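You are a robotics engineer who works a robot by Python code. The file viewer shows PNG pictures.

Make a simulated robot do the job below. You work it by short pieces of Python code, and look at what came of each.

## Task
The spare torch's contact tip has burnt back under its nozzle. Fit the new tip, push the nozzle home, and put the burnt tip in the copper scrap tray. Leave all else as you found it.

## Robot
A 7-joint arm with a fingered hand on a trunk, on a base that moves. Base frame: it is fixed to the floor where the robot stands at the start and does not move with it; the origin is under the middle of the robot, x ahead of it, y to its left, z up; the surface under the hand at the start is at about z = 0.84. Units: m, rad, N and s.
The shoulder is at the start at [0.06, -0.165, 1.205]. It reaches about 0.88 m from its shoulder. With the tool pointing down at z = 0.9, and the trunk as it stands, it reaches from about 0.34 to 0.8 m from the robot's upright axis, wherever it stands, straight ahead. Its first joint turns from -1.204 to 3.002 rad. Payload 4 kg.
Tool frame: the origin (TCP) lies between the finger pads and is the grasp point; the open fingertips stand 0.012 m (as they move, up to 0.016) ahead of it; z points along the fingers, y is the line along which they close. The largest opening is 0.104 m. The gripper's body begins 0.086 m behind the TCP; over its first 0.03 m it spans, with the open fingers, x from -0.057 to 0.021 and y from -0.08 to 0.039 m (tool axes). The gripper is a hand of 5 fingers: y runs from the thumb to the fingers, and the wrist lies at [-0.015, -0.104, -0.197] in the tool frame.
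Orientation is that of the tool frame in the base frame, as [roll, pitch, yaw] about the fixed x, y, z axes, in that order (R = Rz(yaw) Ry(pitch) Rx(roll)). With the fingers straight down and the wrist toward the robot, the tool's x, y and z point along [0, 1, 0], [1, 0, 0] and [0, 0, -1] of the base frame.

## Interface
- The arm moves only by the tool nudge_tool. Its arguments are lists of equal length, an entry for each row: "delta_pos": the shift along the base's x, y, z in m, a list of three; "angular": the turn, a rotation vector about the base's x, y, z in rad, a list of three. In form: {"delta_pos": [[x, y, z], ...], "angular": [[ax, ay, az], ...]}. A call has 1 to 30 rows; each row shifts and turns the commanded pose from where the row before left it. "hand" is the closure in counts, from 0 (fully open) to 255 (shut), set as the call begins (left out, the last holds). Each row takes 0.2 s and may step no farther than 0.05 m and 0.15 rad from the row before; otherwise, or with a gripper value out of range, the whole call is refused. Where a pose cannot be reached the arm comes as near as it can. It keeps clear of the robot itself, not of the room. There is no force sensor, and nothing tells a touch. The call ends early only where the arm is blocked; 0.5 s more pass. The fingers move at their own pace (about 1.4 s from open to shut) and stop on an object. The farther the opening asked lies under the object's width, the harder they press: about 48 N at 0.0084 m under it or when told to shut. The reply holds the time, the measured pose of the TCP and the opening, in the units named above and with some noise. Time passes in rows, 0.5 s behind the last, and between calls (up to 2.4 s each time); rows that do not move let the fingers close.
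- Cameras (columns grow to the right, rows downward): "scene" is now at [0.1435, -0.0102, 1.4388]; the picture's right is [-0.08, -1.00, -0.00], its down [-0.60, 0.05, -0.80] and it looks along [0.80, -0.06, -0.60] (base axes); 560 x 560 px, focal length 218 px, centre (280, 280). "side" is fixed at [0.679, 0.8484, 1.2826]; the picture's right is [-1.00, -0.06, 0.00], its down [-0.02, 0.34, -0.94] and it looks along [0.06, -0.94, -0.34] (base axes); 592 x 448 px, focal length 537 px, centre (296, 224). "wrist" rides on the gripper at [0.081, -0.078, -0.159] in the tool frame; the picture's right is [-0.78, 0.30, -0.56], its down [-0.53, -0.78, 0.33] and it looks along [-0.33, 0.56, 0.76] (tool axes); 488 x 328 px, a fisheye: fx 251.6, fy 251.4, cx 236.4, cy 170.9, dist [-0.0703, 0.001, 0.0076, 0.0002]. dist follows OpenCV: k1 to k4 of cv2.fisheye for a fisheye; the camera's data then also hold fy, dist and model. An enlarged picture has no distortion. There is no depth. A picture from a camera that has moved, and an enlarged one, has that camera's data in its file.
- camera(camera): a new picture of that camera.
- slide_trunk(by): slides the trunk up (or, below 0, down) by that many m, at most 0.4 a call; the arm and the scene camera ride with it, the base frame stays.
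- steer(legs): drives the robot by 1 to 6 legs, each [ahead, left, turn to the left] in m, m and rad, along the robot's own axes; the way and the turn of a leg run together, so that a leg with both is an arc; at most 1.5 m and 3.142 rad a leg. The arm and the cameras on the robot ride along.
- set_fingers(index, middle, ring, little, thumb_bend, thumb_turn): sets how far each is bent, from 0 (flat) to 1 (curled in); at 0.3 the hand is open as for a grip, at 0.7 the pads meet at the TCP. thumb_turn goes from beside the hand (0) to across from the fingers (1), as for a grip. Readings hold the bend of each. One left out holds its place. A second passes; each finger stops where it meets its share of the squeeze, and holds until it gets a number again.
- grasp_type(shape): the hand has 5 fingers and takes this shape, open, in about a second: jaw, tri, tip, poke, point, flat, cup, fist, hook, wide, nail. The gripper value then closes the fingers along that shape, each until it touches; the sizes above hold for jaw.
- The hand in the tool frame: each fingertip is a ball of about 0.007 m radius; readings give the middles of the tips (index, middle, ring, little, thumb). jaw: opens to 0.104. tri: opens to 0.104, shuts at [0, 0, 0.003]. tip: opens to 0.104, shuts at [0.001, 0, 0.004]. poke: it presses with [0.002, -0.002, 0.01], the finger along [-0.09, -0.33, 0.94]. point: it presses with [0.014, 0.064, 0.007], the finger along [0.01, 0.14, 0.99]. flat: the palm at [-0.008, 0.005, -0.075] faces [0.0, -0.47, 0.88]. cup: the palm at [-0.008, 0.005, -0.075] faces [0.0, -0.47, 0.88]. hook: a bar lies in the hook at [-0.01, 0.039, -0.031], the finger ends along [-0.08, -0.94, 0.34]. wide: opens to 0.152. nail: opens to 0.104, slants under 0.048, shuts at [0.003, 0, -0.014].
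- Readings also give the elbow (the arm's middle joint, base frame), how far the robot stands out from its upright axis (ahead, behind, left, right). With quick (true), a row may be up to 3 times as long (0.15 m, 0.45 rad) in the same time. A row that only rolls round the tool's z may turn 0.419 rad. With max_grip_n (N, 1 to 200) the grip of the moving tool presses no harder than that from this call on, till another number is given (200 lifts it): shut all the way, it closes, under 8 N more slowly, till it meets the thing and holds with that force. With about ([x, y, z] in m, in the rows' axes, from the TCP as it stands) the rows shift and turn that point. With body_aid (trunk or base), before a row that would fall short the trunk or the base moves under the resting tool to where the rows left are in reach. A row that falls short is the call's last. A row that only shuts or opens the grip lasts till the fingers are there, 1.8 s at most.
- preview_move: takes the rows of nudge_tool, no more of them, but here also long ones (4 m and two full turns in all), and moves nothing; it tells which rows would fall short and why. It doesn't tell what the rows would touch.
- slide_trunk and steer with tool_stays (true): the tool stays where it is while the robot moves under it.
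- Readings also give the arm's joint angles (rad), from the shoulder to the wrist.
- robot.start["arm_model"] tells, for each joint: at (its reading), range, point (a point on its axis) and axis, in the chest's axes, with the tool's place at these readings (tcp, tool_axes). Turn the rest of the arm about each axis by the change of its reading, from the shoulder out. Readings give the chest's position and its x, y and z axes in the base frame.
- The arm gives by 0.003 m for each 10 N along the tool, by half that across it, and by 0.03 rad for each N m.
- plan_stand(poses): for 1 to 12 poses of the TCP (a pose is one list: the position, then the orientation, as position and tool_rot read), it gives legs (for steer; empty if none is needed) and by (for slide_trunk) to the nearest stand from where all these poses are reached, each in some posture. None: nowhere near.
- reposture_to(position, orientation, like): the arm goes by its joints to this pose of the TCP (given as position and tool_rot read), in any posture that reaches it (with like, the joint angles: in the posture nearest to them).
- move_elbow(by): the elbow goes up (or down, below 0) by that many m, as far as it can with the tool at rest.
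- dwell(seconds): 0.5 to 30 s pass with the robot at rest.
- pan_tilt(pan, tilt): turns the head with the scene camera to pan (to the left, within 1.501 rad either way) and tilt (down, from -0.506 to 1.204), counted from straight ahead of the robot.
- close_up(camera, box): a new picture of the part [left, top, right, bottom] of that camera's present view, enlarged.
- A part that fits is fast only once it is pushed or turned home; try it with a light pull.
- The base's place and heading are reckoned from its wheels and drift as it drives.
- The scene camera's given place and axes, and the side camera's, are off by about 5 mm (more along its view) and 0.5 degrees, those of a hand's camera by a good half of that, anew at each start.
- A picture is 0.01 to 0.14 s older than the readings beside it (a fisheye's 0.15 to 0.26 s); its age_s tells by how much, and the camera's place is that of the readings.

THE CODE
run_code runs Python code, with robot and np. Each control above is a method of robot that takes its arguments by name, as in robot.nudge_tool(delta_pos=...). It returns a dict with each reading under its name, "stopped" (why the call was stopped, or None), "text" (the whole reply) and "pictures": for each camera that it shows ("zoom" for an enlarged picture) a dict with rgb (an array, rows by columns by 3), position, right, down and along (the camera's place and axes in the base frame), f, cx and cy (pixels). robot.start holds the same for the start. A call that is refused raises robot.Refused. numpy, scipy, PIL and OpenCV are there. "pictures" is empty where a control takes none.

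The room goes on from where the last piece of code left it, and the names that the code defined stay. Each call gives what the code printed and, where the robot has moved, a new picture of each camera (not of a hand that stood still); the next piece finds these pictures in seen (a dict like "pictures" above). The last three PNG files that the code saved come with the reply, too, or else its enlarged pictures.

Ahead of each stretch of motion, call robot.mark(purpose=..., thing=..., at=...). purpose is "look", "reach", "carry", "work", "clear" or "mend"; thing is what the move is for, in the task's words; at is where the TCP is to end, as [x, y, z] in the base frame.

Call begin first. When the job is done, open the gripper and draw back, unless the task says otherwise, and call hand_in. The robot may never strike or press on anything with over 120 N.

Request:
begin()

```text
The code runs in /workdir/runs/start0.
time_s: 0.0
position: [0.5153, -0.0808, 1.1328]
tool_rot: [-3.139, 0.0, 1.571]
width: 0.1035
shape: jaw
bend: [0.3, 0.3, 0.3, 0.3, 0.3, 0.97]
fingertips: [[0.0068, 0.0586, 0.003], [-0.0111, 0.0589, 0.0046], [-0.0279, 0.059, -0.0002], [-0.0429, 0.0566, -0.0187], [-0.0006, -0.0589, 0.0019]]
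joint angles: [1.475, 0.698, -1.035, 2.051, -2.065, 1.813, -2.005]
elbow: [0.33, -0.3668, 1.1905]
trunk travel left (down, up): [-0.7, 0.21]
robot x, y, heading: [0.001, 0.0062, 0.0]
stands out: [0.592, 0.24, 0.24, 0.449]
chest position: [0.0027, -0.0016, 1.2047]
chest axes: [[1.0, 0.0, -0.0026], [0.0, 1.0, 0.0023], [0.0026, -0.0023, 1.0]]
head pan, tilt: [-0.075, 0.641]
at 0 s; pictures: scene, wrist, side
```

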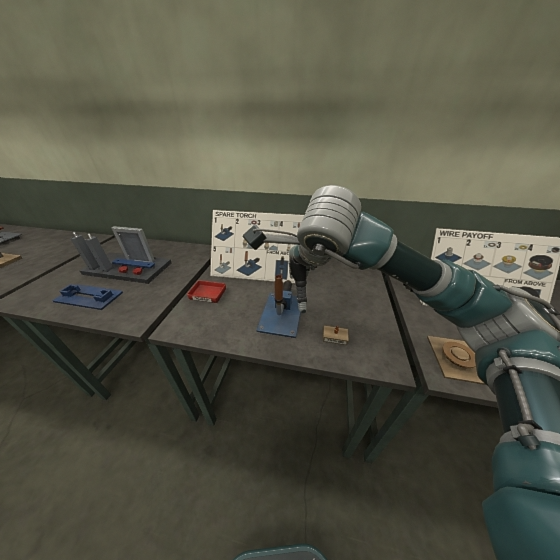

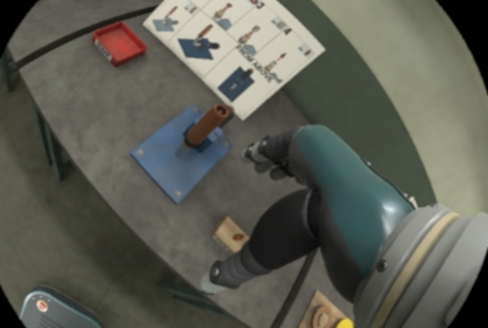

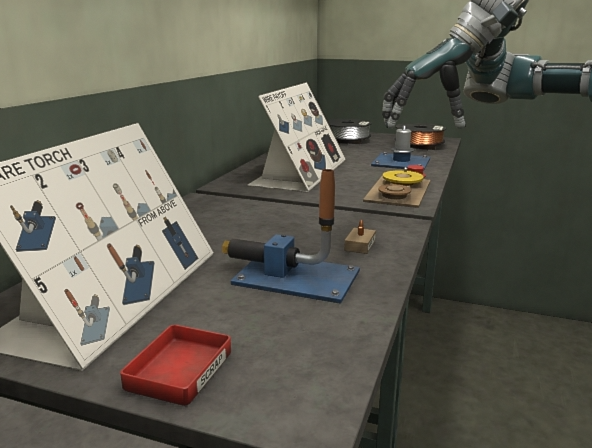

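```python
from PIL import Image
import json
print({k:v for k,v in robot.start.items() if k not in('pictures','text')})
def sv(p,name):
    Image.fromarray(np.asarray(p['rgb']).astype(np.uint8)).save(name)
def cu(cam,box,name):
    r=robot.close_up(camera=cam,box=box)
    p=r['pictures']['zoom']
    sv(p,name)
    print(name,{k:(v if k!='rgb' else v.shape) for k,v in p.items()})
    return p
z1=cu('side',[0,110,230,380],'a.png')
z2=cu('side',[280,155,400,275],'b.png')
z3=cu('scene',[200,200,320,320],'c.png')
```

```text
{'stopped': None, 'time_s': 0.0, 'position': [0.5153, -0.0808, 1.1328], 'tool_rot': [-3.139, 0.0, 1.571], 'width': 0.1035, 'shape': 'jaw', 'bend': [0.3, 0.3, 0.3, 0.3, 0.3, 0.97], 'fingertips': [[0.0068, 0.0586, 0.003], [-0.0111, 0.0589, 0.0046], [-0.0279, 0.059, -0.0002], [-0.0429, 0.0566, -0.0187], [-0.0006, -0.0589, 0.0019]], 'joint angles': [1.475, 0.698, -1.035, 2.051, -2.065, 1.813, -2.005], 'elbow': [0.33, -0.3668, 1.1905], 'trunk travel left (down, up)': [-0.7, 0.21], 'robot x, y, heading': [0.001, 0.0062, 0.0], 'stands out': [0.592, 0.24, 0.24, 0.449], 'chest position': [0.0027, -0.0016, 1.2047], 'chest axes': [[1.0, 0.0, -0.0026], [0.0, 1.0, 0.0023], [0.0026, -0.0023, 1.0]], 'head pan, tilt': [-0.075, 0.641], 'arm_model': {'at': [1.47428, 0.69883, -1.03498, 2.05006, -2.06438, 1.8141, -2.00556], 'range': [[-1.15192, 2.96706], [-0.40143, 2.56563], [-2.56563, 2.56563], [0.03491, 2.51327], [-2.86234, 2.86234], [-2.00713, 2.00713], [-3.00197, 3.00197]], 'point': [[0.0568, -0.0922, 0.0003], [0.0568, -0.1622, 0.0004], [0.1346, -0.2278, -0.0067], [0.328, -0.3678, -0.0144], [0.3654, -0.2828, 0.0332], [0.4045, -0.091, 0.1281], [0.4378, -0.0911, 0.0843]], 'axis': [[0.0, -1.0, 0.0023], [-0.0938, -0.0023, -0.9956], [0.7622, -0.6435, -0.0703], [-0.2464, -0.3888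, 0.8878], [0.1796, 0.8818, 0.4361], [-0.722, 0.4193, -0.5504], [0.6052, -0.0029, -0.796]], 'slides': [False, False, False, False, False, False, False], 'tcp': [0.5098, -0.0767, -0.0687], 'tool_axes': [[0.0001, 1.0, -0.0036], [1.0, -0.0001, 0.0043], [0.0043, -0.0036, -1.0]]}}
a.png {'position': array([0.679 , 0.8484, 1.2826]), 'right': array([-0.998 , -0.0626,  0.    ]), 'down': array([-0.0214,  0.3411, -0.9398]), 'along': array([ 0.0588, -0.938 , -0.3418]), 'f': 890.5, 'cx': 491.1, 'cy': 189.2, 'age_s': 0.098, 'rgb': (448, 592, 3)}
b.png {'position': array([0.679 , 0.8484, 1.2826]), 'right': array([-0.998 , -0.0626,  0.    ]), 'down': array([-0.0214,  0.3411, -0.9398]), 'along': array([ 0.0588, -0.938 , -0.3418]), 'f': 2003.7, 'cx': 131.7, 'cy': 257.6, 'age_s': 0.098, 'rgb': (448, 592, 3)}
c.png {'position': array([ 0.1435, -0.0102,  1.4388]), 'right': array([-0.0755, -0.9971, -0.0021]), 'down': array([-0.5987,  0.0471, -0.7996]), 'along': array([ 0.7974, -0.0591, -0.6005]), 'f': 1018.4, 'cx': 373.3, 'cy': 373.3, 'age_s': 0.107, 'rgb': (560, 560, 3)}
at 0 s; pictures: a.png, b.png, c.png
```

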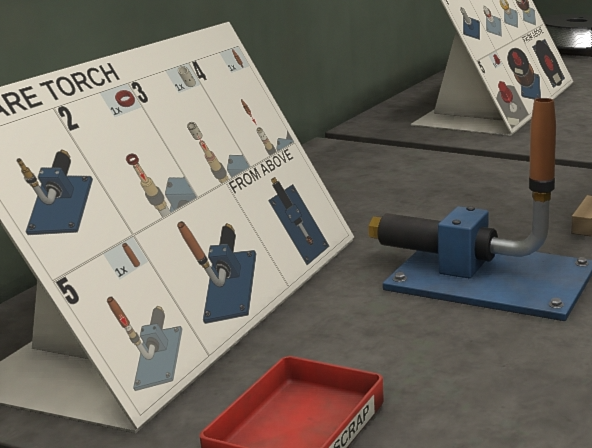

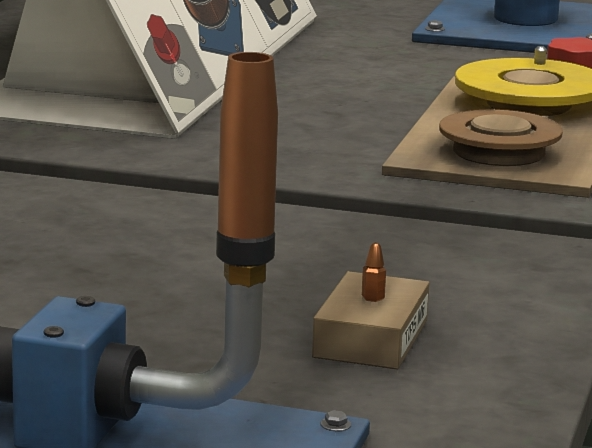

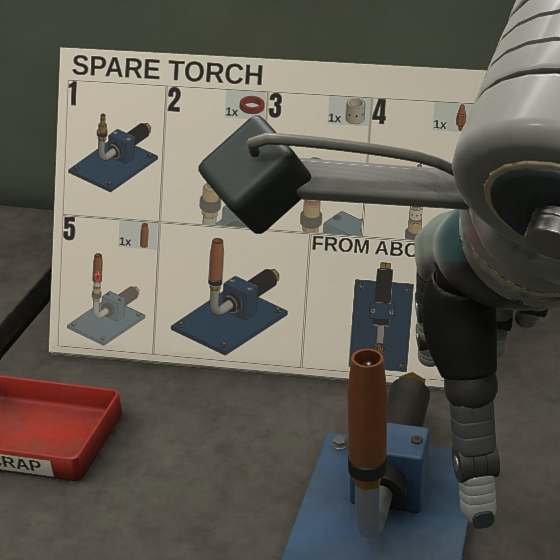

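```python
z=cu('side',[20,150,120,250],'a.png')
z=cu('side',[90,130,190,230],'b.png')
z=cu('side',[20,245,160,350],'c.png')
```

```text
a.png {'position': array([0.679 , 0.8484, 1.2826]), 'right': array([-0.998 , -0.0626,  0.    ]), 'down': array([-0.0214,  0.3411, -0.9398]), 'along': array([ 0.0588, -0.938 , -0.3418]), 'f': 2404.4, 'cx': 1308.5, 'cy': 331.5, 'age_s': 0.098, 'rgb': (448, 592, 3)}
b.png {'position': array([0.679 , 0.8484, 1.2826]), 'right': array([-0.998 , -0.0626,  0.    ]), 'down': array([-0.0214,  0.3411, -0.9398]), 'along': array([ 0.0588, -0.938 , -0.3418]), 'f': 2404.4, 'cx': 994.9, 'cy': 421.1, 'age_s': 0.098, 'rgb': (448, 592, 3)}
c.png {'position': array([0.679 , 0.8484, 1.2826]), 'right': array([-0.998 , -0.0626,  0.    ]), 'down': array([-0.0214,  0.3411, -0.9398]), 'along': array([ 0.0588, -0.938 , -0.3418]), 'f': 2269.5, 'cx': 1167.1, 'cy': -86.8, 'age_s': 0.098, 'rgb': (448, 592, 3)}
at 0 s; pictures: a.png, b.png, c.png
```

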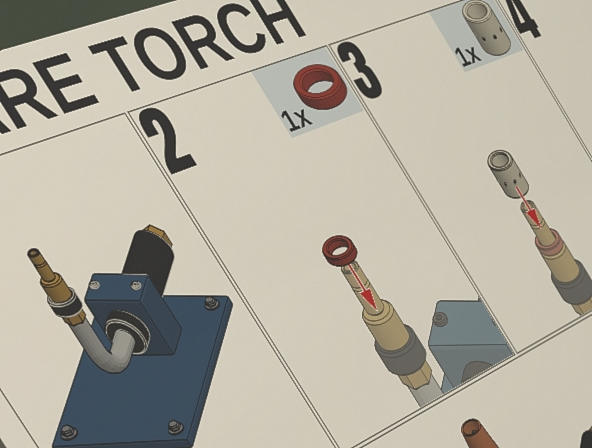

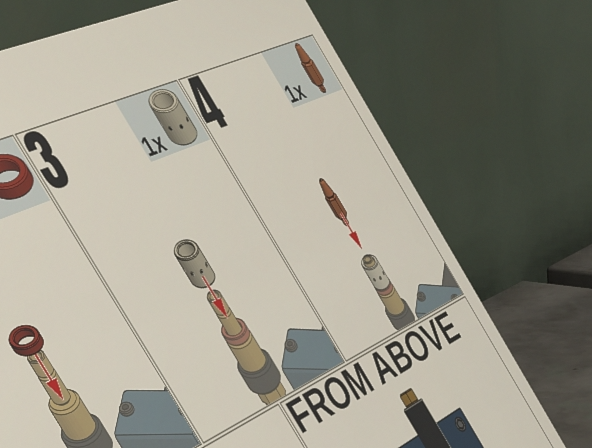

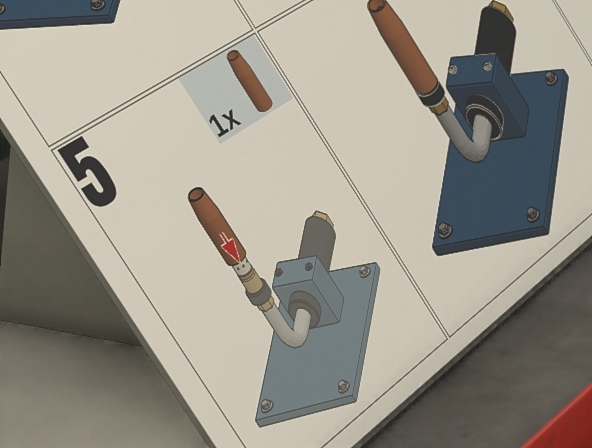

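```python
zs_tip=cu('side',[335,208,385,258],'a.png')
zc_tip=cu('scene',[311,309,361,359],'b.png')
z=cu('side',[130,165,180,215],'c.png')
```

```text
a.png {'position': array([0.679 , 0.8484, 1.2826]), 'right': array([-0.998 , -0.0626,  0.    ]), 'down': array([-0.0214,  0.3411, -0.9398]), 'along': array([ 0.0588, -0.938 , -0.3418]), 'f': 4808.9, 'cx': -277.4, 'cy': 143.4, 'age_s': 0.098, 'rgb': (448, 592, 3)}
b.png {'position': array([ 0.1435, -0.0102,  1.4388]), 'right': array([-0.0755, -0.9971, -0.0021]), 'down': array([-0.5987,  0.0471, -0.7996]), 'along': array([ 0.7974, -0.0591, -0.6005]), 'f': 2444.2, 'cx': -347.2, 'cy': -324.8, 'age_s': 0.107, 'rgb': (560, 560, 3)}
c.png {'position': array([0.679 , 0.8484, 1.2826]), 'right': array([-0.998 , -0.0626,  0.    ]), 'down': array([-0.0214,  0.3411, -0.9398]), 'along': array([ 0.0588, -0.938 , -0.3418]), 'f': 4808.9, 'cx': 1559.4, 'cy': 528.6, 'age_s': 0.098, 'rgb': (448, 592, 3)}
at 0 s; pictures: a.png, b.png, c.png
```

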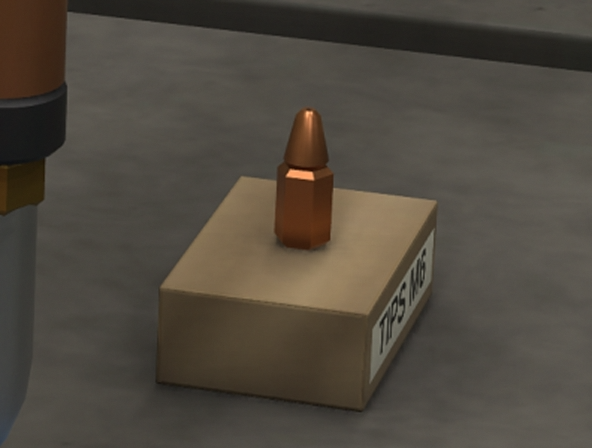

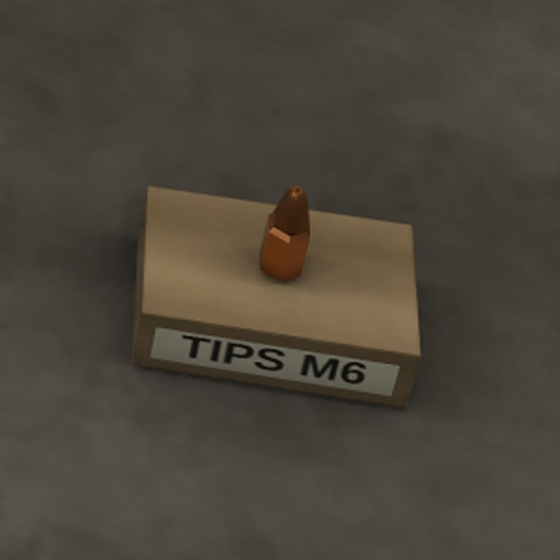

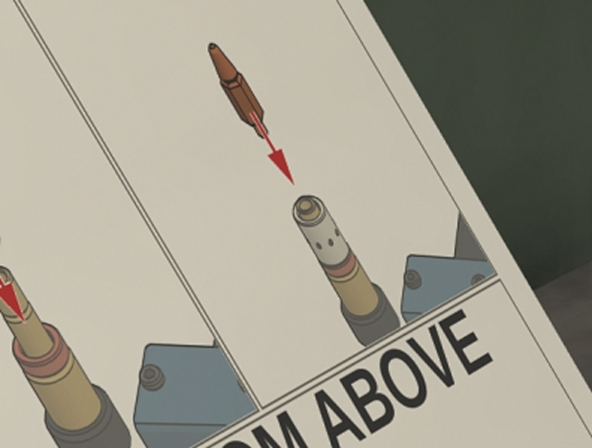

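```python
zs_noz=cu('side',[290,163,365,238],'a.png')
zc_noz=cu('scene',[245,265,315,335],'b.png')
zw_noz=cu('wrist',[170,85,260,175],'c.png')
```

```text
a.png {'position': array([0.679 , 0.8484, 1.2826]), 'right': array([-0.998 , -0.0626,  0.    ]), 'down': array([-0.0214,  0.3411, -0.9398]), 'along': array([ 0.0588, -0.938 , -0.3418]), 'f': 3205.9, 'cx': 107.8, 'cy': 364.4, 'age_s': 0.098, 'rgb': (448, 592, 3)}
b.png {'position': array([ 0.1435, -0.0102,  1.4388]), 'right': array([-0.0755, -0.9971, -0.0021]), 'down': array([-0.5987,  0.0471, -0.7996]), 'along': array([ 0.7974, -0.0591, -0.6005]), 'f': 1745.9, 'cx': 280.0, 'cy': 120.0, 'age_s': 0.107, 'rgb': (560, 560, 3)}
c.png {'position': array([ 0.4376, -0.0014,  1.2926]), 'right': array([ 0.2968, -0.7763,  0.556 ]), 'down': array([-0.777 , -0.5349, -0.3321]), 'along': array([ 0.5551, -0.3334, -0.762 ]), 'f': 1261.3, 'cx': 361.6, 'cy': 466.9, 'age_s': 0.241, 'rgb': (488, 488, 3)}
at 0 s; pictures: a.png, b.png, c.png
```

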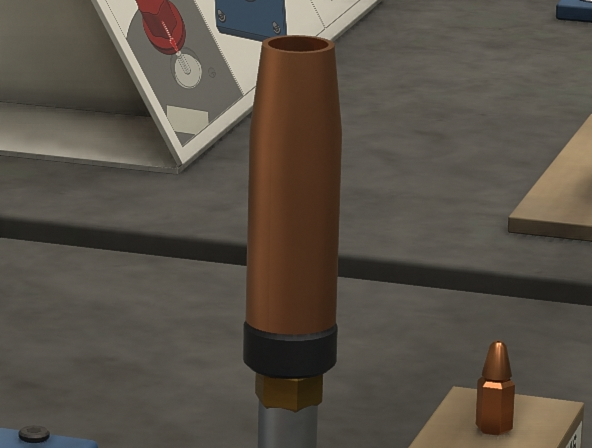

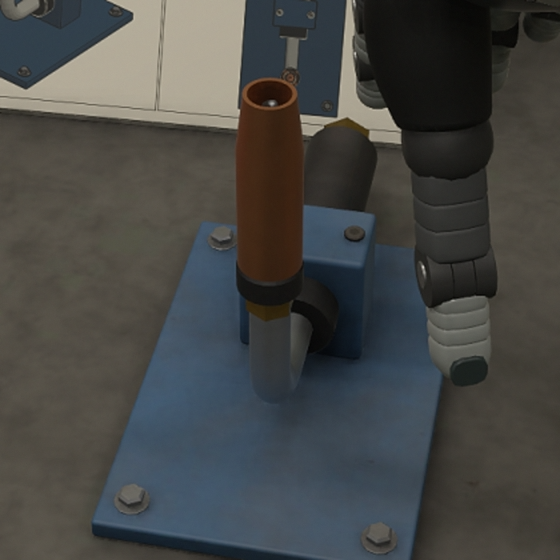

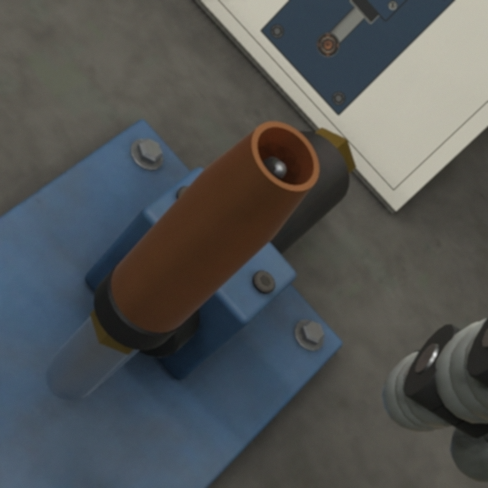

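```python
from scipy.spatial.transform import Rotation as Rot
np.set_printoptions(precision=4,suppress=True)
def ray(p,uv):
    d=np.array(p['along'])+np.array(p['right'])*(uv[0]-p['cx'])/p['f']+np.array(p['down'])*(uv[1]-p['cy'])/p['f']
    return np.array(p['position'],float),d/np.linalg.norm(d)
def tri(*obs):
    A=np.zeros((3,3));b=np.zeros(3);rs=[]
    for p,uv in obs:
        o,d=ray(p,uv);M=np.eye(3)-np.outer(d,d);A+=M;b+=M@o;rs.append((o,d))
    X=np.linalg.solve(A,b)
    return X,[round(float(np.linalg.norm(np.cross(X-o,d))),4) for o,d in rs]
def proj(p,X):
    v=np.array(X)-np.array(p['position'])
    return np.array([p['cx']+p['f']*(v@p['right'])/(v@p['along']),p['cy']+p['f']*(v@p['down'])/(v@p['along'])])
def onz(p,uv,z):
    o,d=ray(p,uv);return o+d*(z-o[2])/d[2]
print('noz top',tri((zs_noz,(298,44)),(zc_noz,(270,94)),(zw_noz,(285,157))))
print('noz top',tri((zs_noz,(298,44)),(zc_noz,(270,94))))
print('noz top',tri((zs_noz,(298,44)),(zw_noz,(285,157))))
print('noz top',tri((zc_noz,(270,94)),(zw_noz,(285,157))))
print('noz bottom',tri((zs_noz,(291,323)),(zc_noz,(269.5,267)),(zw_noz,(152,295))))
print('tip top',tri((zs_tip,(309,109)),(zc_tip,(297,189))))
print('tip base',tri((zs_tip,(303,240)),(zc_tip,(282,265))))
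print('block corner bottom',tri((zs_tip,(363,409)),(zc_tip,(135,364))))
print('block corner top',tri((zs_tip,(366,316)),(zc_tip,(141,312))))
print('block corner top',tri((zs_tip,(437,201)),(zc_tip,(420,354))))
print('block corner top',tri((zs_tip,(241,177)),(zc_tip,(412,226))))
print('block corner top',tri((zs_tip,(160,289)),(zc_tip,(148,187))))
print(robot.start['pictures']['wrist'].keys())
zs_tr=cu('side',[110,310,240,420],'a.png')
zc_tr=cu('scene',[180,265,235,320],'b.png')
zw_tip=cu('wrist',[200,205,260,265],'c.png')
```

```text
noz top (array([ 0.6794, -0.0497,  1.0527]), [0.0021, 0.0054, 0.0039])
noz top (array([ 0.6787, -0.0466,  1.0524]), [0.0033, 0.0033])
noz top (array([ 0.6807, -0.0531,  1.0538]), [0.0002, 0.0002])
noz top (array([ 0.6829, -0.0501,  1.0485]), [0.0046, 0.0046])
noz bottom (array([ 0.6796, -0.0499,  0.9673]), [0.0025, 0.0073, 0.0051])
tip top (array([ 0.6053, -0.2312,  0.8985]), [0.0032, 0.0032])
tip base (array([ 0.6053, -0.232 ,  0.865 ]), [0.0032, 0.0032])
block corner bottom (array([ 0.5923, -0.1877,  0.8401]), [0.0035, 0.0035])
block corner top (array([ 0.5928, -0.1868,  0.8638]), [0.0035, 0.0035])
block corner top (array([ 0.5711, -0.2626,  0.8644]), [0.0031, 0.0031])
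block corner top (array([ 0.6181, -0.2759,  0.8641]), [0.0037, 0.0037])
block corner top (array([ 0.6398, -0.2002,  0.8637]), [0.0037, 0.0037])
dict_keys(['position', 'right', 'down', 'along', 'f', 'cx', 'cy', 'fy', 'dist', 'model', 'age_s', 'rgb'])
a.png {'position': array([0.679 , 0.8484, 1.2826]), 'right': array([-0.998 , -0.0626,  0.    ]), 'down': array([-0.0214,  0.3411, -0.9398]), 'along': array([ 0.0588, -0.938 , -0.3418]), 'f': 2185.9, 'cx': 788.8, 'cy': -350.3, 'age_s': 0.098, 'rgb': (448, 592, 3)}
b.png {'position': array([ 0.1435, -0.0102,  1.4388]), 'right': array([-0.0755, -0.9971, -0.0021]), 'down': array([-0.5987,  0.0471, -0.7996]), 'along': array([ 0.7974, -0.0591, -0.6005]), 'f': 2222.0, 'cx': 1018.2, 'cy': 152.7, 'age_s': 0.107, 'rgb': (560, 560, 3)}
c.png {'position': array([ 0.4376, -0.0014,  1.2926]), 'right': array([ 0.2968, -0.7763,  0.556 ]), 'down': array([-0.777 , -0.5349, -0.3321]), 'along': array([ 0.5551, -0.3334, -0.762 ]), 'f': 1820.4, 'cx': 293.6, 'cy': -245.2, 'age_s': 0.241, 'rgb': (488, 488, 3)}
at 0 s; pictures: a.png, b.png, c.png
```

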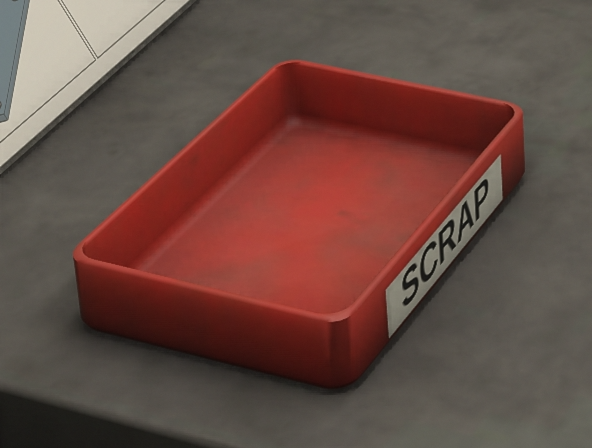

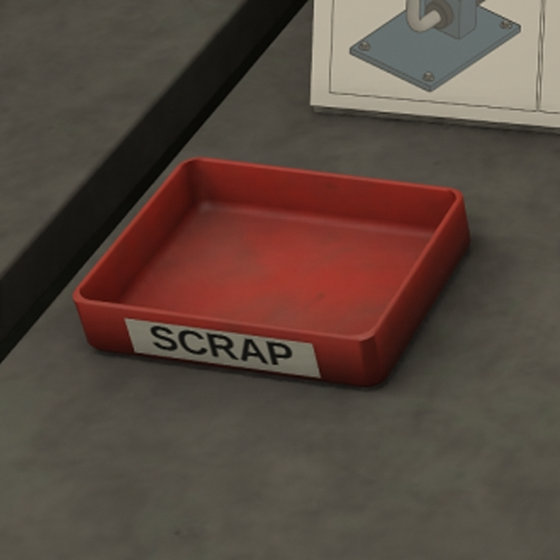

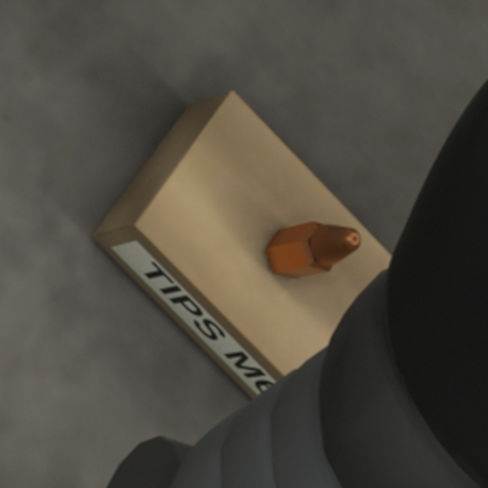

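```python
print('tip top',tri((zs_tip,(309,109)),(zw_tip,(354,239))))
print('tip top',tri((zs_tip,(309,109)),(zw_tip,(354,239)),(zc_tip,(297,189))))
print('tray', onz(zs_tr,(300,190),0.865), onz(zc_tr,(275,245),0.865))
for a,b in [((345,320),(74,297)),((521,106),(372,338)),((288,61),(463,190)),((75,254),(188,158))]:
    print(tri((zs_tr,a),(zc_tr,b)))
P0=np.array(robot.start['position'])
def prev(dp,ang):
    r=robot.preview_move(delta_pos=[list(map(float,d)) for d in dp],angular=[list(map(float,a)) for a in ang])
    return r['text']
tgt=np.array([0.68,-0.052,1.025])
for sgn in (1,-1):
    print(sgn,prev([tgt-P0]+[[0,0,0]]*20,[[0,0,0]]+[[0,0,sgn*0.2]]*20))
```

```text
tip top (array([ 0.6072, -0.2389,  0.8984]), [0.0002, 0.0002])
tip top (array([ 0.6058, -0.2343,  0.8987]), [0.0019, 0.0039, 0.0053])
tray [0.8803 0.2376 0.865 ] [0.8667 0.2403 0.865 ]
(array([0.8429, 0.3125, 0.8675]), [0.0042, 0.0042])
(array([0.8111, 0.1911, 0.8667]), [0.005, 0.005])
(array([0.9012, 0.1674, 0.8677]), [0.0044, 0.0044])
(array([0.9341, 0.288 , 0.8681]), [0.0054, 0.0054])
1 would fall short: row 5, 6, 7, 8, 9, 10, 11, 12, 13, 14, 15, 16, 17, 18, 19, 20, 21 (row 5: joint 7 at its end (1 is at the shoulder); short by 0.0 m and 0.175 rad; no clear posture reaches the last pose from here; it does with the base 0.1 m ahead and 0.0 to the left; it does with the tool turned by [0.035, -0.524, 0.0] rad about the base axes; with body_aid the robot looks for a place from which the rows are in reach)
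fingertips at the last pose, as now bent (base frame): [[0.646, -0.1, 1.023], [0.632, -0.089, 1.022], [0.619, -0.078, 1.026], [0.609, -0.067, 1.045], [0.718, -0.007, 1.024]]
-1 would fall short: row 11, 12, 13, 14, 15, 16, 17, 18, 19, 20, 21 (row 11: the arm is stretched; short by 0.002 m and 0.227 rad; no clear posture reaches the last pose from here; it does with the base 0.1 m ahead and 0.0 to the left; it does with the tool turned by [-0.035, -0.524, 0.0] rad about the base axes; with body_aid the robot looks for a place from which the rows are in reach)
fingertips at the last pose, as now bent (base frame): [[0.637, -0.012, 1.023], [0.649, 0.0, 1.022], [0.662, 0.011, 1.026], [0.675, 0.019, 1.045], [0.718, -0.097, 1.024]]
at 0 s; pictures: scene, wrist, side
```

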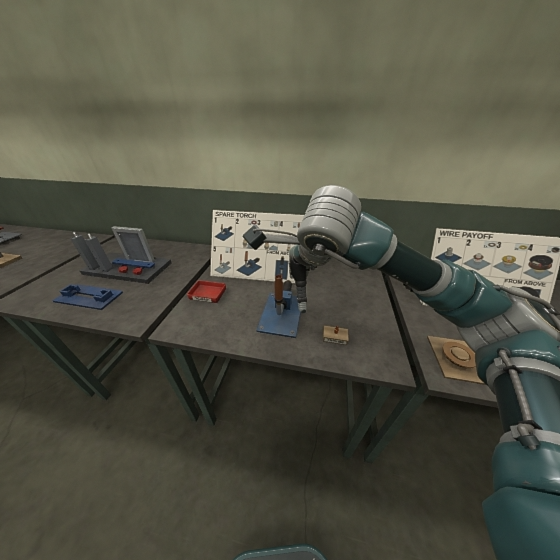

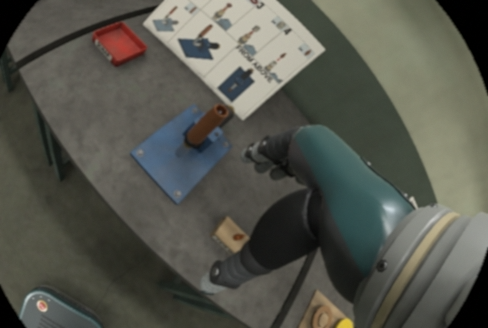

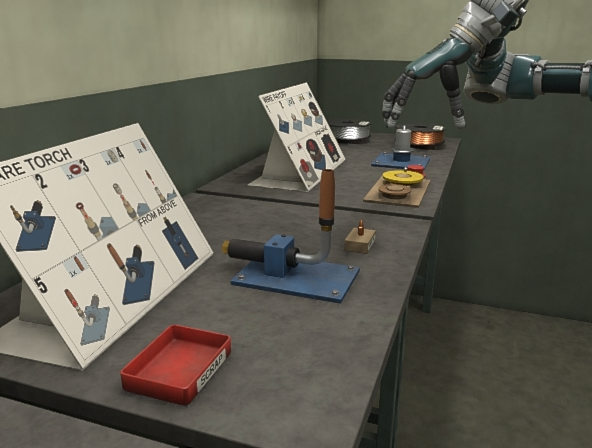

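```python
st=robot.start['pictures']
for uv in [(148,340),(280,363),(415,387),(385,268)]:
    print(onz(st['scene'],uv,0.84))
for uv in [(432,222),(400,345),(372,440)]:
    print(onz(st['side'],uv,0.84))
def pose(x,y,z,yaw): return [x,y,z,np.pi,0,yaw]
h=np.pi/2
print(robot.plan_stand(poses=[pose(.68,-.052,1.025,h+0.5),pose(.68,-.052,1.025,h-1.5),pose(.68,-.052,1.025,h-2.6),pose(.68,-.052,1.13,h),pose(.606,-.236,.875,h),pose(.872,.24,.88,h+0.3)])['text'])
am=robot.start['arm_model']
q0=np.array(am['at']);pts=np.array(am['point']);axs=np.array(am['axis']);rng=np.array(am['range'])
T0=np.eye(4);T0[:3,:3]=np.array(am['tool_axes']).T;T0[:3,3]=am['tcp']
def fk(q):
    T=np.eye(4);Ps=[]
    for i in range(7):
        Ps.append(T[:3,:3]@pts[i]+T[:3,3])
        R=Rot.from_rotvec(axs[i]/np.linalg.norm(axs[i])*(q[i]-q0[i])).as_matrix()
        A=np.eye(4);A[:3,:3]=R;A[:3,3]=pts[i]-R@pts[i];T=T@A
    return T@T0,Ps
from scipy.optimize import least_squares
def Rtool(yaw): return Rot.from_euler('xyz',[np.pi,0,yaw]).as_matrix()
def ik(p,R,qs):
    def f(q):
        T,_=fk(q)
        return np.r_[(T[:3,3]-p)*10,Rot.from_matrix(T[:3,:3]@R.T).as_rotvec()*2,0.01*(q-qs)]
    s=least_squares(f,np.clip(qs,rng[:,0]+.051,rng[:,1]-.051),bounds=(rng[:,0]+.05,rng[:,1]-.05))
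    return s.x,np.linalg.norm(s.fun[:6])
for bx,by,dz in [(0.15,0.0,0),(0.15,0.08,0),(0.15,0.08,0.1),(0.2,0.08,0.1)]:
    c=np.array([0.0027+bx,-0.0016+by,1.2047+dz])
    print(bx,by,dz)
    for sgn in (1,-1):
        q=q0.copy()
        for k in range(0,26):
            q,e=ik(np.array([.68,-.052,1.025])-c,Rtool(h+sgn*0.2*k),q)
            if e>0.005:break
            if k%4==0: print('  ',sgn*0.2*k,q.round(2),fk(q)[1][3]+c)
        print(' lim',sgn*0.2*(k-1))
```

```text
[0.6395 0.397  0.84  ]
[ 0.5206 -0.0375  0.84  ]
[ 0.4189 -0.4036  0.84  ]
[ 0.9963 -0.5918  0.84  ]
[ 0.4252 -0.4012  0.84  ]
[0.5676 0.1504 0.84  ]
[0.623  0.3508 0.84  ]
legs: [[0.225, 0.225, 0.0]]
by: 0.0
0.15 0.0 0
   0.0 [ 1.29  0.67 -1.18  2.04 -2.3   1.65 -1.94] [ 0.479  -0.3601  1.1351]
   0.8 [ 1.24  0.8  -1.1   1.93 -1.87  1.23 -2.88] [ 0.4491 -0.3951  1.1335]
 lim 0.8
   -0.0 [ 1.29  0.67 -1.18  2.04 -2.3   1.65 -1.94] [ 0.479  -0.3601  1.1351]
   -0.8 [ 1.59  0.47 -1.54  1.87 -2.1   1.96 -1.06] [ 0.522  -0.2992  1.2122]
   -1.6 [ 1.83  0.25 -1.88  1.51 -1.52  1.96 -0.37] [ 0.5334 -0.2309  1.2867]
   -2.4000000000000004 [ 1.86  0.16 -2.03  1.18 -1.04  1.96  0.15] [ 0.5362 -0.2012  1.294 ]
   -3.2 [ 1.82  0.26 -2.03  1.07 -0.71  1.83  0.78] [ 0.5342 -0.2339  1.2809]
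   -4.0 [ 1.88  0.48 -2.07  1.29 -0.54  1.39  1.4 ] [ 0.5067 -0.3056  1.2923]
   -4.800000000000001 [ 2.09  0.64 -2.28  1.65 -0.56  0.76  2.09] [ 0.4598 -0.3552  1.3345]
 lim -4.800000000000001
0.15 0.08 0
   0.0 [ 1.24  0.9  -1.12  2.09 -2.23  1.53 -2.08] [ 0.4261 -0.3388  1.141 ]
 lim 0.6000000000000001
   -0.0 [ 1.24  0.9  -1.12  2.09 -2.23  1.53 -2.08] [ 0.4261 -0.3388  1.141 ]
   -0.8 [ 1.49  0.69 -1.42  1.97 -2.2   1.96 -1.23] [ 0.4834 -0.2854  1.1864]
   -1.6 [ 1.83  0.47 -1.88  1.64 -1.62  1.96 -0.45] [ 0.5119 -0.2208  1.2817]
   -2.4000000000000004 [ 1.88  0.36 -2.05  1.3  -1.13  1.96  0.08] [ 0.5214 -0.186   1.2963]
   -3.2 [ 1.84  0.43 -2.05  1.14 -0.78  1.87  0.69] [ 0.517  -0.2084  1.2824]
   -4.0 [ 1.89  0.63 -2.08  1.29 -0.59  1.49  1.31] [ 0.4829 -0.2701  1.2863]
   -4.800000000000001 [ 2.07  0.83 -2.25  1.63 -0.63  0.91  2.  ] [ 0.4266 -0.3244  1.3102]
 lim -4.800000000000001
0.15 0.08 0.1
   0.0 [ 1.07  0.91 -1.24  2.06 -2.44  1.35 -2.01] [ 0.4095 -0.3407  1.2048]
 lim 0.6000000000000001
   -0.0 [ 1.07  0.91 -1.24  2.06 -2.44  1.35 -2.01] [ 0.4095 -0.3407  1.2048]
   -0.8 [ 1.06  0.64 -1.2   1.94 -2.57  1.96 -1.34] [ 0.46   -0.2736  1.1737]
   -1.6 [ 1.53  0.48 -1.76  1.61 -1.87  1.96 -0.42] [ 0.5198 -0.2234  1.2894]
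   -2.4000000000000004 [ 1.57  0.39 -1.84  1.27 -1.4   1.96  0.13] [ 0.5316 -0.1945  1.3011]
   -3.2 [ 1.51  0.46 -1.74  1.1  -1.11  1.87  0.73] [ 0.5226 -0.2164  1.2845]
   -4.0 [ 1.48  0.67 -1.68  1.26 -0.94  1.5   1.37] [ 0.4869 -0.2799  1.2795]
   -4.800000000000001 [ 1.52  0.91 -1.74  1.6  -1.05  0.95  2.11] [ 0.4321 -0.3412  1.2906]
 lim -4.800000000000001
0.2 0.08 0.1
   0.0 [ 1.04  0.98 -1.26  2.23 -2.48  1.4  -1.92] [ 0.4388 -0.3566  1.2079]
   0.8 [ 1.25  1.13 -1.46  2.07 -1.89  0.84 -2.95] [ 0.4148 -0.383   1.2563]
 lim 0.8
   -0.0 [ 1.04  0.98 -1.26  2.23 -2.48  1.4  -1.92] [ 0.4388 -0.3566  1.2079]
   -0.8 [ 1.19  0.73 -1.41  2.11 -2.44  1.96 -1.12] [ 0.5085 -0.2955  1.2091]
   -1.6 [ 1.56  0.53 -1.81  1.81 -1.8   1.96 -0.27] [ 0.5622 -0.2399  1.2992]
   -2.4000000000000004 [ 1.56  0.49 -1.8   1.51 -1.38  1.95  0.3 ] [ 0.5688 -0.2263  1.2972]
   -3.2 [ 1.51  0.59 -1.72  1.38 -1.1   1.8   0.87] [ 0.553  -0.2555  1.2841]
   -4.0 [ 1.48  0.8  -1.68  1.51 -0.97  1.42  1.47] [ 0.5098 -0.3136  1.2807]
   -4.800000000000001 [ 1.51  1.03 -1.74  1.81 -1.14  0.9   2.22] [ 0.4513 -0.365   1.2909]
 lim -4.800000000000001
at 0 s; pictures: scene, wrist, side
```

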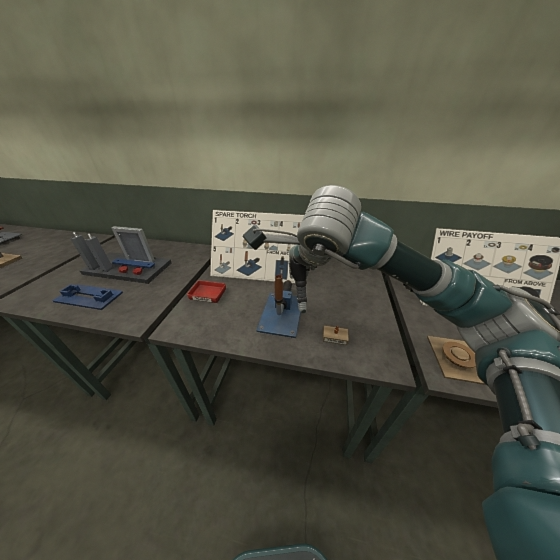

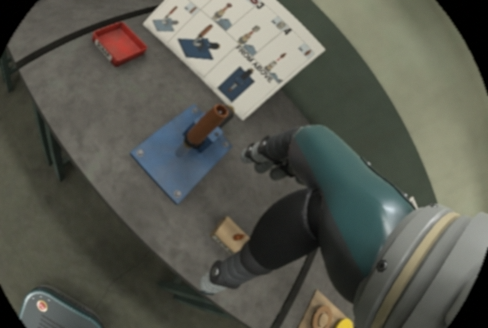

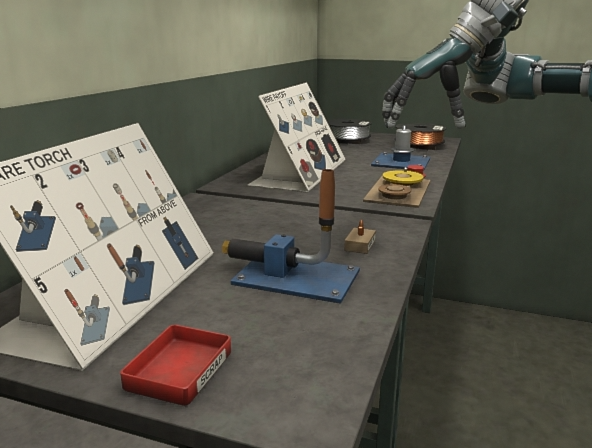

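```python
LOG=[]
def keep(r):
    LOG.append(r);return r
def brief(r):
    for k in ['stopped','time_s','position','tool_rot','width','bend','fingertips','joint angles']:
        print(k,r.get(k))
robot.mark(purpose='reach',thing='nozzle',at=[0.705,0.03,1.133])
r=keep(robot.steer(legs=[[0.19,0.11,0.0]]))
print(r['text'])
```

```text
time_s: 2.3
position: [0.7026, 0.0267, 1.1336]
tool_rot: [-3.138, 0.0, 1.569]
width: 0.1035
shape: jaw
bend: [0.3, 0.3, 0.3, 0.3, 0.3, 0.97]
fingertips: [[0.0068, 0.0586, 0.003], [-0.0111, 0.0589, 0.0046], [-0.0279, 0.059, -0.0002], [-0.0429, 0.0566, -0.0187], [-0.0006, -0.0589, 0.0019]]
joint angles: [1.475, 0.698, -1.035, 2.049, -2.063, 1.813, -2.005]
elbow: [0.5164, -0.2631, 1.1918]
trunk travel left (down, up): [-0.7, 0.21]
robot x, y, heading: [0.1892, 0.111, -0.0]
stands out: [0.592, 0.24, 0.24, 0.449]
chest position: [0.1894, 0.1059, 1.2053]
chest axes: [[1.0, -0.0009, -0.0029], [0.0009, 1.0, 0.0022], [0.0029, -0.0022, 1.0]]
head pan, tilt: [-0.075, 0.641]
at 2 s; pictures: scene, wrist, side
```

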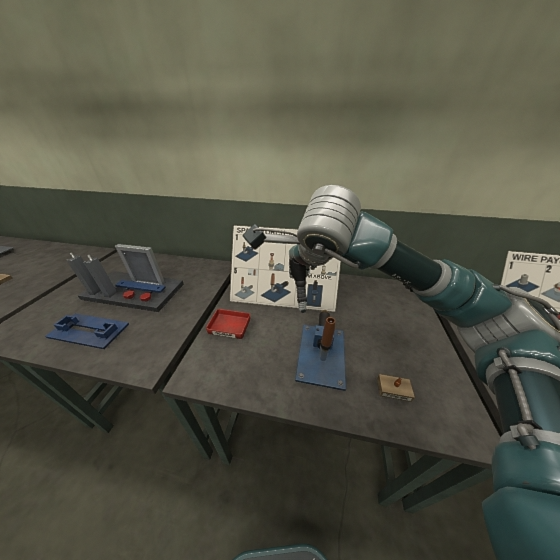

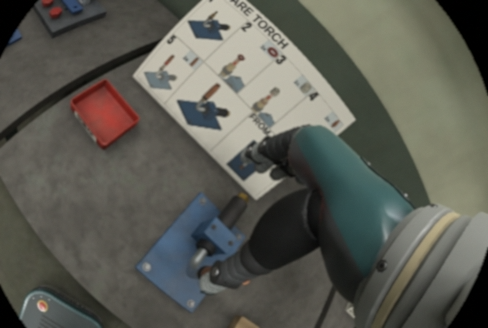

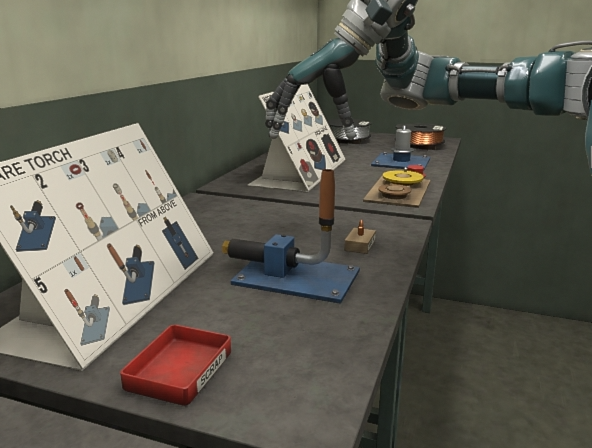

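```python
S1=dict(seen)
zc1_noz=cu('scene',[285,305,370,390],'a.png')
zw1_pl=cu('wrist',[130,185,260,315],'b.png')
zs1_h=cu('side',[255,60,365,145],'c.png')
zc1_tip=cu('scene',[373,362,419,408],'d.png')
```

```text
a.png {'position': array([0.3297, 0.0986, 1.4387]), 'right': array([-0.0764, -0.9971, -0.0019]), 'down': array([-0.5989,  0.0475, -0.7994]), 'along': array([ 0.7972, -0.06  , -0.6008]), 'f': 1437.8, 'cx': -32.9, 'cy': -164.7, 'age_s': 0.099, 'rgb': (560, 560, 3)}
b.png {'position': array([0.624 , 0.1073, 1.2933]), 'right': array([ 0.2973, -0.7781,  0.5533]), 'down': array([-0.7794, -0.5325, -0.3301]), 'along': array([ 0.5515, -0.3332, -0.7648]), 'f': 720.2, 'cx': 399.5, 'cy': -40.8, 'age_s': 0.234, 'rgb': (488, 488, 3)}
c.png {'position': array([0.679 , 0.8484, 1.2826]), 'right': array([-0.998 , -0.0626,  0.    ]), 'down': array([-0.0214,  0.3411, -0.9398]), 'along': array([ 0.0588, -0.938 , -0.3418]), 'f': 2828.8, 'cx': 222.2, 'cy': 864.4, 'age_s': 0.091, 'rgb': (448, 592, 3)}
d.png {'position': array([0.3297, 0.0986, 1.4387]), 'right': array([-0.0764, -0.9971, -0.0019]), 'down': array([-0.5989,  0.0475, -0.7994]), 'along': array([ 0.7972, -0.06  , -0.6008]), 'f': 2656.8, 'cx': -1132.2, 'cy': -998.3, 'age_s': 0.099, 'rgb': (560, 560, 3)}
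at 2 s; pictures: b.png, c.png, d.png
```

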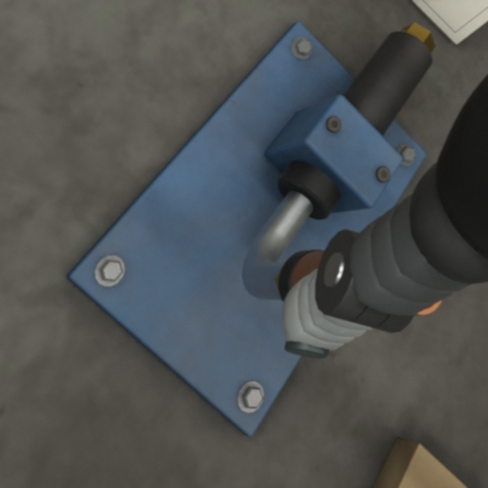

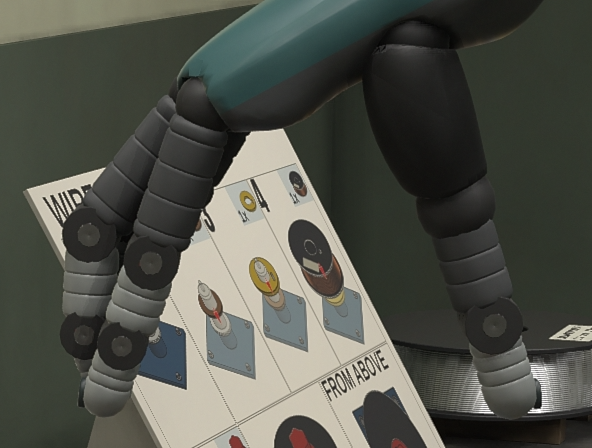

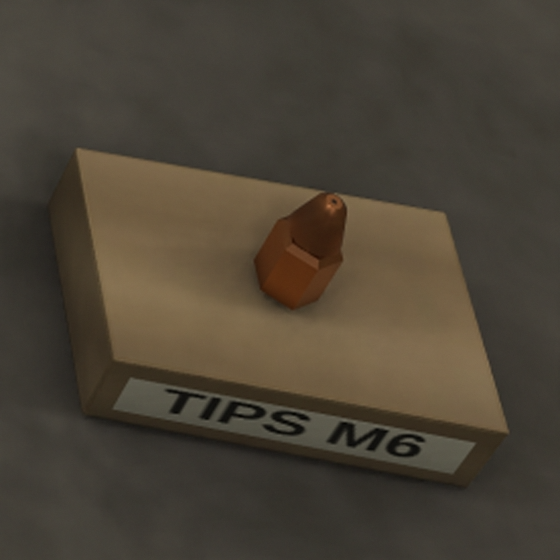

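View /workdir/runs/start0/a.png

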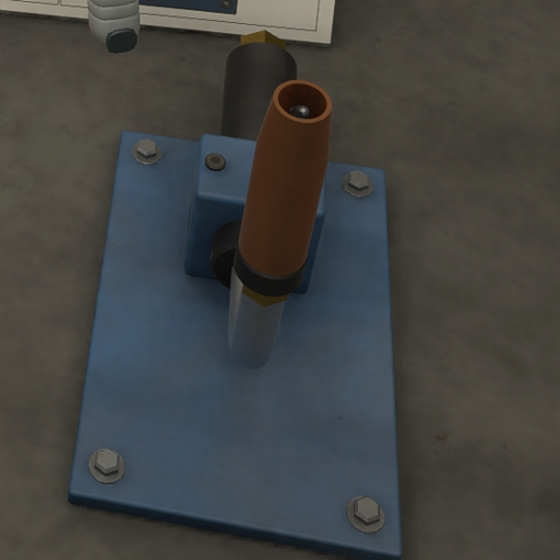

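```python
for i in range(4):
    r=robot.camera(camera='wrist')
    p=r['pictures']['wrist']
    print(p['position'],p['along'],p['right'],r.get('position'),r.get('tool_rot'),r.get('time_s'))
print(r['text'])
print(S1['wrist']['position'],S1['wrist']['along'])
Tc=np.array(LOG[-1]['position']);Rc=Rot.from_euler('xyz',LOG[-1]['tool_rot']).as_matrix()
for f in LOG[-1]['fingertips']: print(Tc+Rc@f,proj(zs1_h,Tc+Rc@f))
zs_pl=cu('side',[215,215,375,315],'a.png')
zw0=robot.start['pictures']['wrist']
```

```text
[0.624  0.1073 1.2933] [ 0.5515 -0.3332 -0.7648] [ 0.2973 -0.7781  0.5533] None None None
[0.624  0.1073 1.2933] [ 0.5515 -0.3332 -0.7648] [ 0.2973 -0.7781  0.5533] None None None
[0.624  0.1073 1.2933] [ 0.5515 -0.3332 -0.7648] [ 0.2973 -0.7781  0.5533] None None None
[0.624  0.1073 1.2933] [ 0.5515 -0.3332 -0.7648] [ 0.2973 -0.7781  0.5533] None None None
taken
[0.624  0.1073 1.2933] [ 0.5515 -0.3332 -0.7648]
[0.7612 0.0334 1.1304] [115.3719 393.5499]
[0.7615 0.0155 1.1288] [120.4796 387.7541]
[ 0.7616 -0.0013  1.1336] [125.3644 361.6711]
[ 0.7592 -0.0163  1.1521] [137.0512 292.2737]
[0.6437 0.0262 1.1319] [521.0792 388.4406]
a.png {'position': array([0.679 , 0.8484, 1.2826]), 'right': array([-0.998 , -0.0626,  0.    ]), 'down': array([-0.0214,  0.3411, -0.9398]), 'along': array([ 0.0588, -0.938 , -0.3418]), 'f': 1985.8, 'cx': 299.7, 'cy': 72.3, 'age_s': 0.091, 'rgb': (448, 592, 3)}
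at 2 s; pictures: a.png
```

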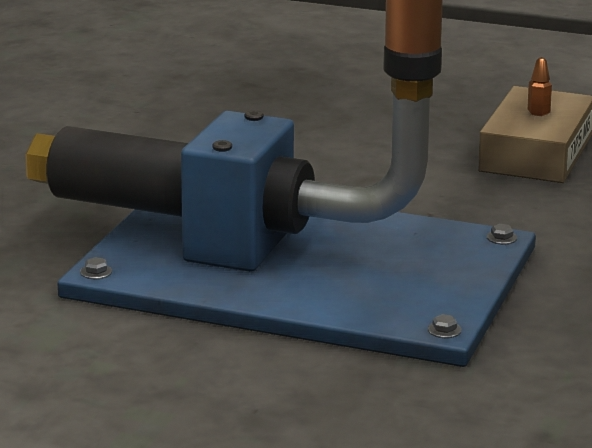

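```python
OBS=[] # (pic, camtype, stand, viewid, name, uv, sigma_px)
def add(p,cam,stand,vid,d,s=1.5):
    for n,uv in d.items(): OBS.append((p,cam,stand,vid,n,np.array(uv,float),s))
add(zs_pl,'side',0,'s',dict(B1=(444,321),B2=(502,229),B3=(96,263),C1=(222,145),C2=(254,115)))
add(zs_noz,'side',0,'s',dict(NT=(298,44)))
add(zs_tip,'side',0,'s',dict(TT=(309,109),K1=(366,316),K2=(437,201),K3=(241,177),K4=(160,289)),2.5)
add(zc1_noz,'scene',1,'c1',dict(B1=(106,461),B2=(366,510),B3=(146,148),B4=(358,180),C1=(214,161),NT=(303,102)))
add(zc1_tip,'scene',1,'c1',dict(TT=(333,202),K1=(114,359),K2=(508,433),K3=(445,212),K4=(78,149)),2.5)
add(zw1_pl,'wrist',1,'w1',dict(B1=(112,270),B2=(253,397),B3=(303,47),B4=(409,154),C1=(335,124),C2=(384,174),K4=(419,443)),1.2)
add(zc_noz,'scene',0,'c0',dict(B1=(131,494),B2=(379,534),B3=(221,235),C2=(354,232),NT=(270,94)))
add(zc_tip,'scene',0,'c0',dict(TT=(297,189),K1=(141,312),K2=(420,354),K3=(412,226),K4=(148,187)),2.5)
add(zw_noz,'wrist',0,'w0',dict(B3=(150,151),B4=(312,333),C2=(264,281),NT=(285,157)))
add(zw_tip,'wrist',0,'w0',dict(TT=(354,239),K4=(233,91),K1=(134,225)),2.5)
KNOWN=[] # (pic,cam,stand,vid,X,uv,s)
KNOWN.append((zs1_h,'side',0,'s',Tc+Rc@np.array(LOG[-1]['fingertips'][0]),np.array((105,394.)),4))
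KNOWN.append((zs1_h,'side',0,'s',Tc+Rc@np.array(LOG[-1]['fingertips'][4]),np.array((512,394.)),4))
def camRT(p):
    R=np.array([p['right'],p['down'],p['along']],float).T
    u,_,vt=np.linalg.svd(R);return u@vt,np.array(p['position'],float)
CAL={}
def corr(p,cam,stand=1,vid=None,C=None):
    C=C or CAL
    R,t=camRT(p)
    m=C[cam]
    t=t+R@m[:3];R=R@Rot.from_rotvec(m[3:]).as_matrix()
    if vid in C.get('views',{}):
        v=C['views'][vid];t=t+v[:3];R=Rot.from_rotvec(v[3:]).as_matrix()@R
    if stand==0 or cam=='side':
        d=C['drift'];D=Rot.from_rotvec([0,0,d[2]]).as_matrix();c0=np.array([.19,.11,0])
        t=D@(t-c0)+c0+np.array([d[0],d[1],0]);R=D@R
    q=dict(p);q.update(position=t,right=R[:,0],down=R[:,1],along=R[:,2]);return q
def BA(verbose=True):
    names=sorted({o[4] for o in OBS});vids=sorted({o[3] for o in OBS+KNOWN if o[1]!='side'})
    X0=[]
    for n in names:
        ob=[(o[0],o[5]) for o in OBS if o[4]==n]
        X0.append(tri(*ob)[0])
    nv=len(vids)
    def unpack(x):
        C=dict(side=x[0:6],scene=x[6:12],wrist=x[12:18],drift=x[18:21],views={v:x[21+6*i:27+6*i] for i,v in enumerate(vids)})
        return C,dict(zip(names,x[21+6*nv:].reshape(-1,3)))
    sg=np.r_[[.004,.004,.008],[.007]*3,[.004,.004,.008],[.007]*3,[.002,.002,.004],[.004]*3,[.004,.004,.004],np.tile([.0005]*3+[.0015]*3,nv)]
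    def f(x):
        C,P=unpack(x);cache={};res=[]
        for p,cam,stn,vid,n,uv,s in OBS+KNOWN:
            if id(p) not in cache: cache[id(p)]=corr(p,cam,stn,vid,C)
            X=P[n] if isinstance(n,str) else n
            res.append((proj(cache[id(p)],X)-uv)/s)
        return np.r_[np.concatenate(res),x[:len(sg)]/sg]
    x0=np.r_[np.zeros(len(sg)),np.ravel(X0)]
    s=least_squares(f,x0,x_scale=0.003)
    C,P=unpack(s.x);cov=np.linalg.inv(s.jac.T@s.jac);sd=np.sqrt(np.diag(cov))
    CAL.clear();CAL.update(C)
    if verbose:
        for k in('side','scene','wrist','drift'):print(k,C[k])
        for i,n in enumerate(names):print(n,P[n],sd[21+6*nv+3*i:24+6*nv+3*i])
        rr=s.fun[:2*len(OBS+KNOWN)].reshape(-1,2)
        print('rms',np.sqrt((rr**2).mean()),[(o[3],o[4] if isinstance(o[4],str) else 'known',x.round(1)) for o,x in zip(OBS+KNOWN,rr) if np.abs(x).max()>2])
    return P
P=BA()
```

```text
side [ 0.001  -0.0005  0.0023  0.0005  0.0012 -0.0062]
scene [ 0.0001 -0.0025 -0.0002  0.0049  0.0079  0.0017]
wrist [-0.0002  0.0005 -0.0022  0.0009 -0.0009 -0.0006]
drift [-0.0017 -0.0007  0.0005]
B1 [0.6597 0.0101 0.8569] [0.0014 0.0027 0.0025]
B2 [ 0.6293 -0.0946  0.857 ] [0.0015 0.0031 0.0026]
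B3 [ 0.8308 -0.0389  0.8565] [0.0018 0.003  0.0026]
B4 [ 0.8009 -0.1441  0.856 ] [0.0023 0.0036 0.0035]
C1 [ 0.77   -0.0558  0.9154] [0.0015 0.0029 0.0022]
C2 [ 0.7579 -0.0976  0.9156] [0.0015 0.0031 0.0023]
K1 [ 0.5913 -0.1926  0.8668] [0.0016 0.0036 0.0028]
K2 [ 0.5694 -0.2679  0.8674] [0.0018 0.0041 0.003 ]
K3 [ 0.6167 -0.2819  0.867 ] [0.0018 0.0042 0.003 ]
K4 [ 0.6384 -0.2064  0.8664] [0.0016 0.0037 0.0027]
NT [ 0.6777 -0.0524  1.0551] [0.001  0.0026 0.0013]
TT [ 0.6038 -0.2368  0.9014] [0.0016 0.0038 0.0026]
rms 0.26421191515831416 []
at 2 s; pictures: none, as the robot has not moved
```

```python
CMD=dict(p=None,yaw=None)
def last(): return LOG[-1]
def Rof(r): return Rot.from_euler('xyz',r['tool_rot']).as_matrix()
def rows(dp,dang,step=0.04,astep=0.13,n=None):
    dp=np.array(dp,float);dang=np.array(dang,float)
    if n is None: n=max(1,int(np.ceil(np.linalg.norm(dp)/step)),int(np.ceil(np.linalg.norm(dang)/astep)))
    return [(dp/n).tolist()]*n,[(dang/n).tolist()]*n
def go(segs,**kw):
    D=[];A=[]
    for s in segs:
        d,a=rows(*s) if not isinstance(s,dict) else rows(**s)
        D+=d;A+=a
    r=keep(robot.nudge_tool(delta_pos=D,angular=A,**kw));brief(r);return r
Z3=[0,0,0]
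robot.mark(purpose='reach',thing='nozzle',at=[0.678,-0.050,1.075])
r=keep(robot.grasp_type(shape='tri'));brief(r)
r=go([(np.array([0.678,-0.050,1.078])-np.array(LOG[-2]['position']),Z3,0.025)],hand=90)
```

```text
stopped None
time_s 3.2
position [0.7022, 0.0264, 1.1338]
tool_rot [-3.139, 0.0, 1.569]
width 0.1018
bend [0.31, 0.3, 0.92, 0.92, 0.3, 0.97]
fingertips [[0.0092, 0.0573, 0.0026], [-0.0092, 0.0587, 0.0047], [-0.0247, -0.0067, -0.05], [-0.0371, -0.0091, -0.0555], [-0.0006, -0.0589, 0.0019]]
joint angles [1.475, 0.698, -1.035, 2.049, -2.063, 1.815, -2.005]
stopped None
time_s 5.2
position [0.6755, -0.0473, 1.0785]
tool_rot [-3.139, 0.0, 1.571]
width 0.0685
bend [0.44, 0.44, 0.95, 0.96, 0.44, 0.99]
fingertips [[0.0089, 0.0412, 0.0039], [-0.009, 0.0415, 0.0045], [-0.0253, -0.0066, -0.0547], [-0.0359, -0.0073, -0.0606], [0.0005, -0.0421, 0.0028]]
joint angles [1.382, 1.009, -1.079, 2.217, -2.047, 1.62, -2.056]
at 5 s; pictures: scene, wrist, side
```

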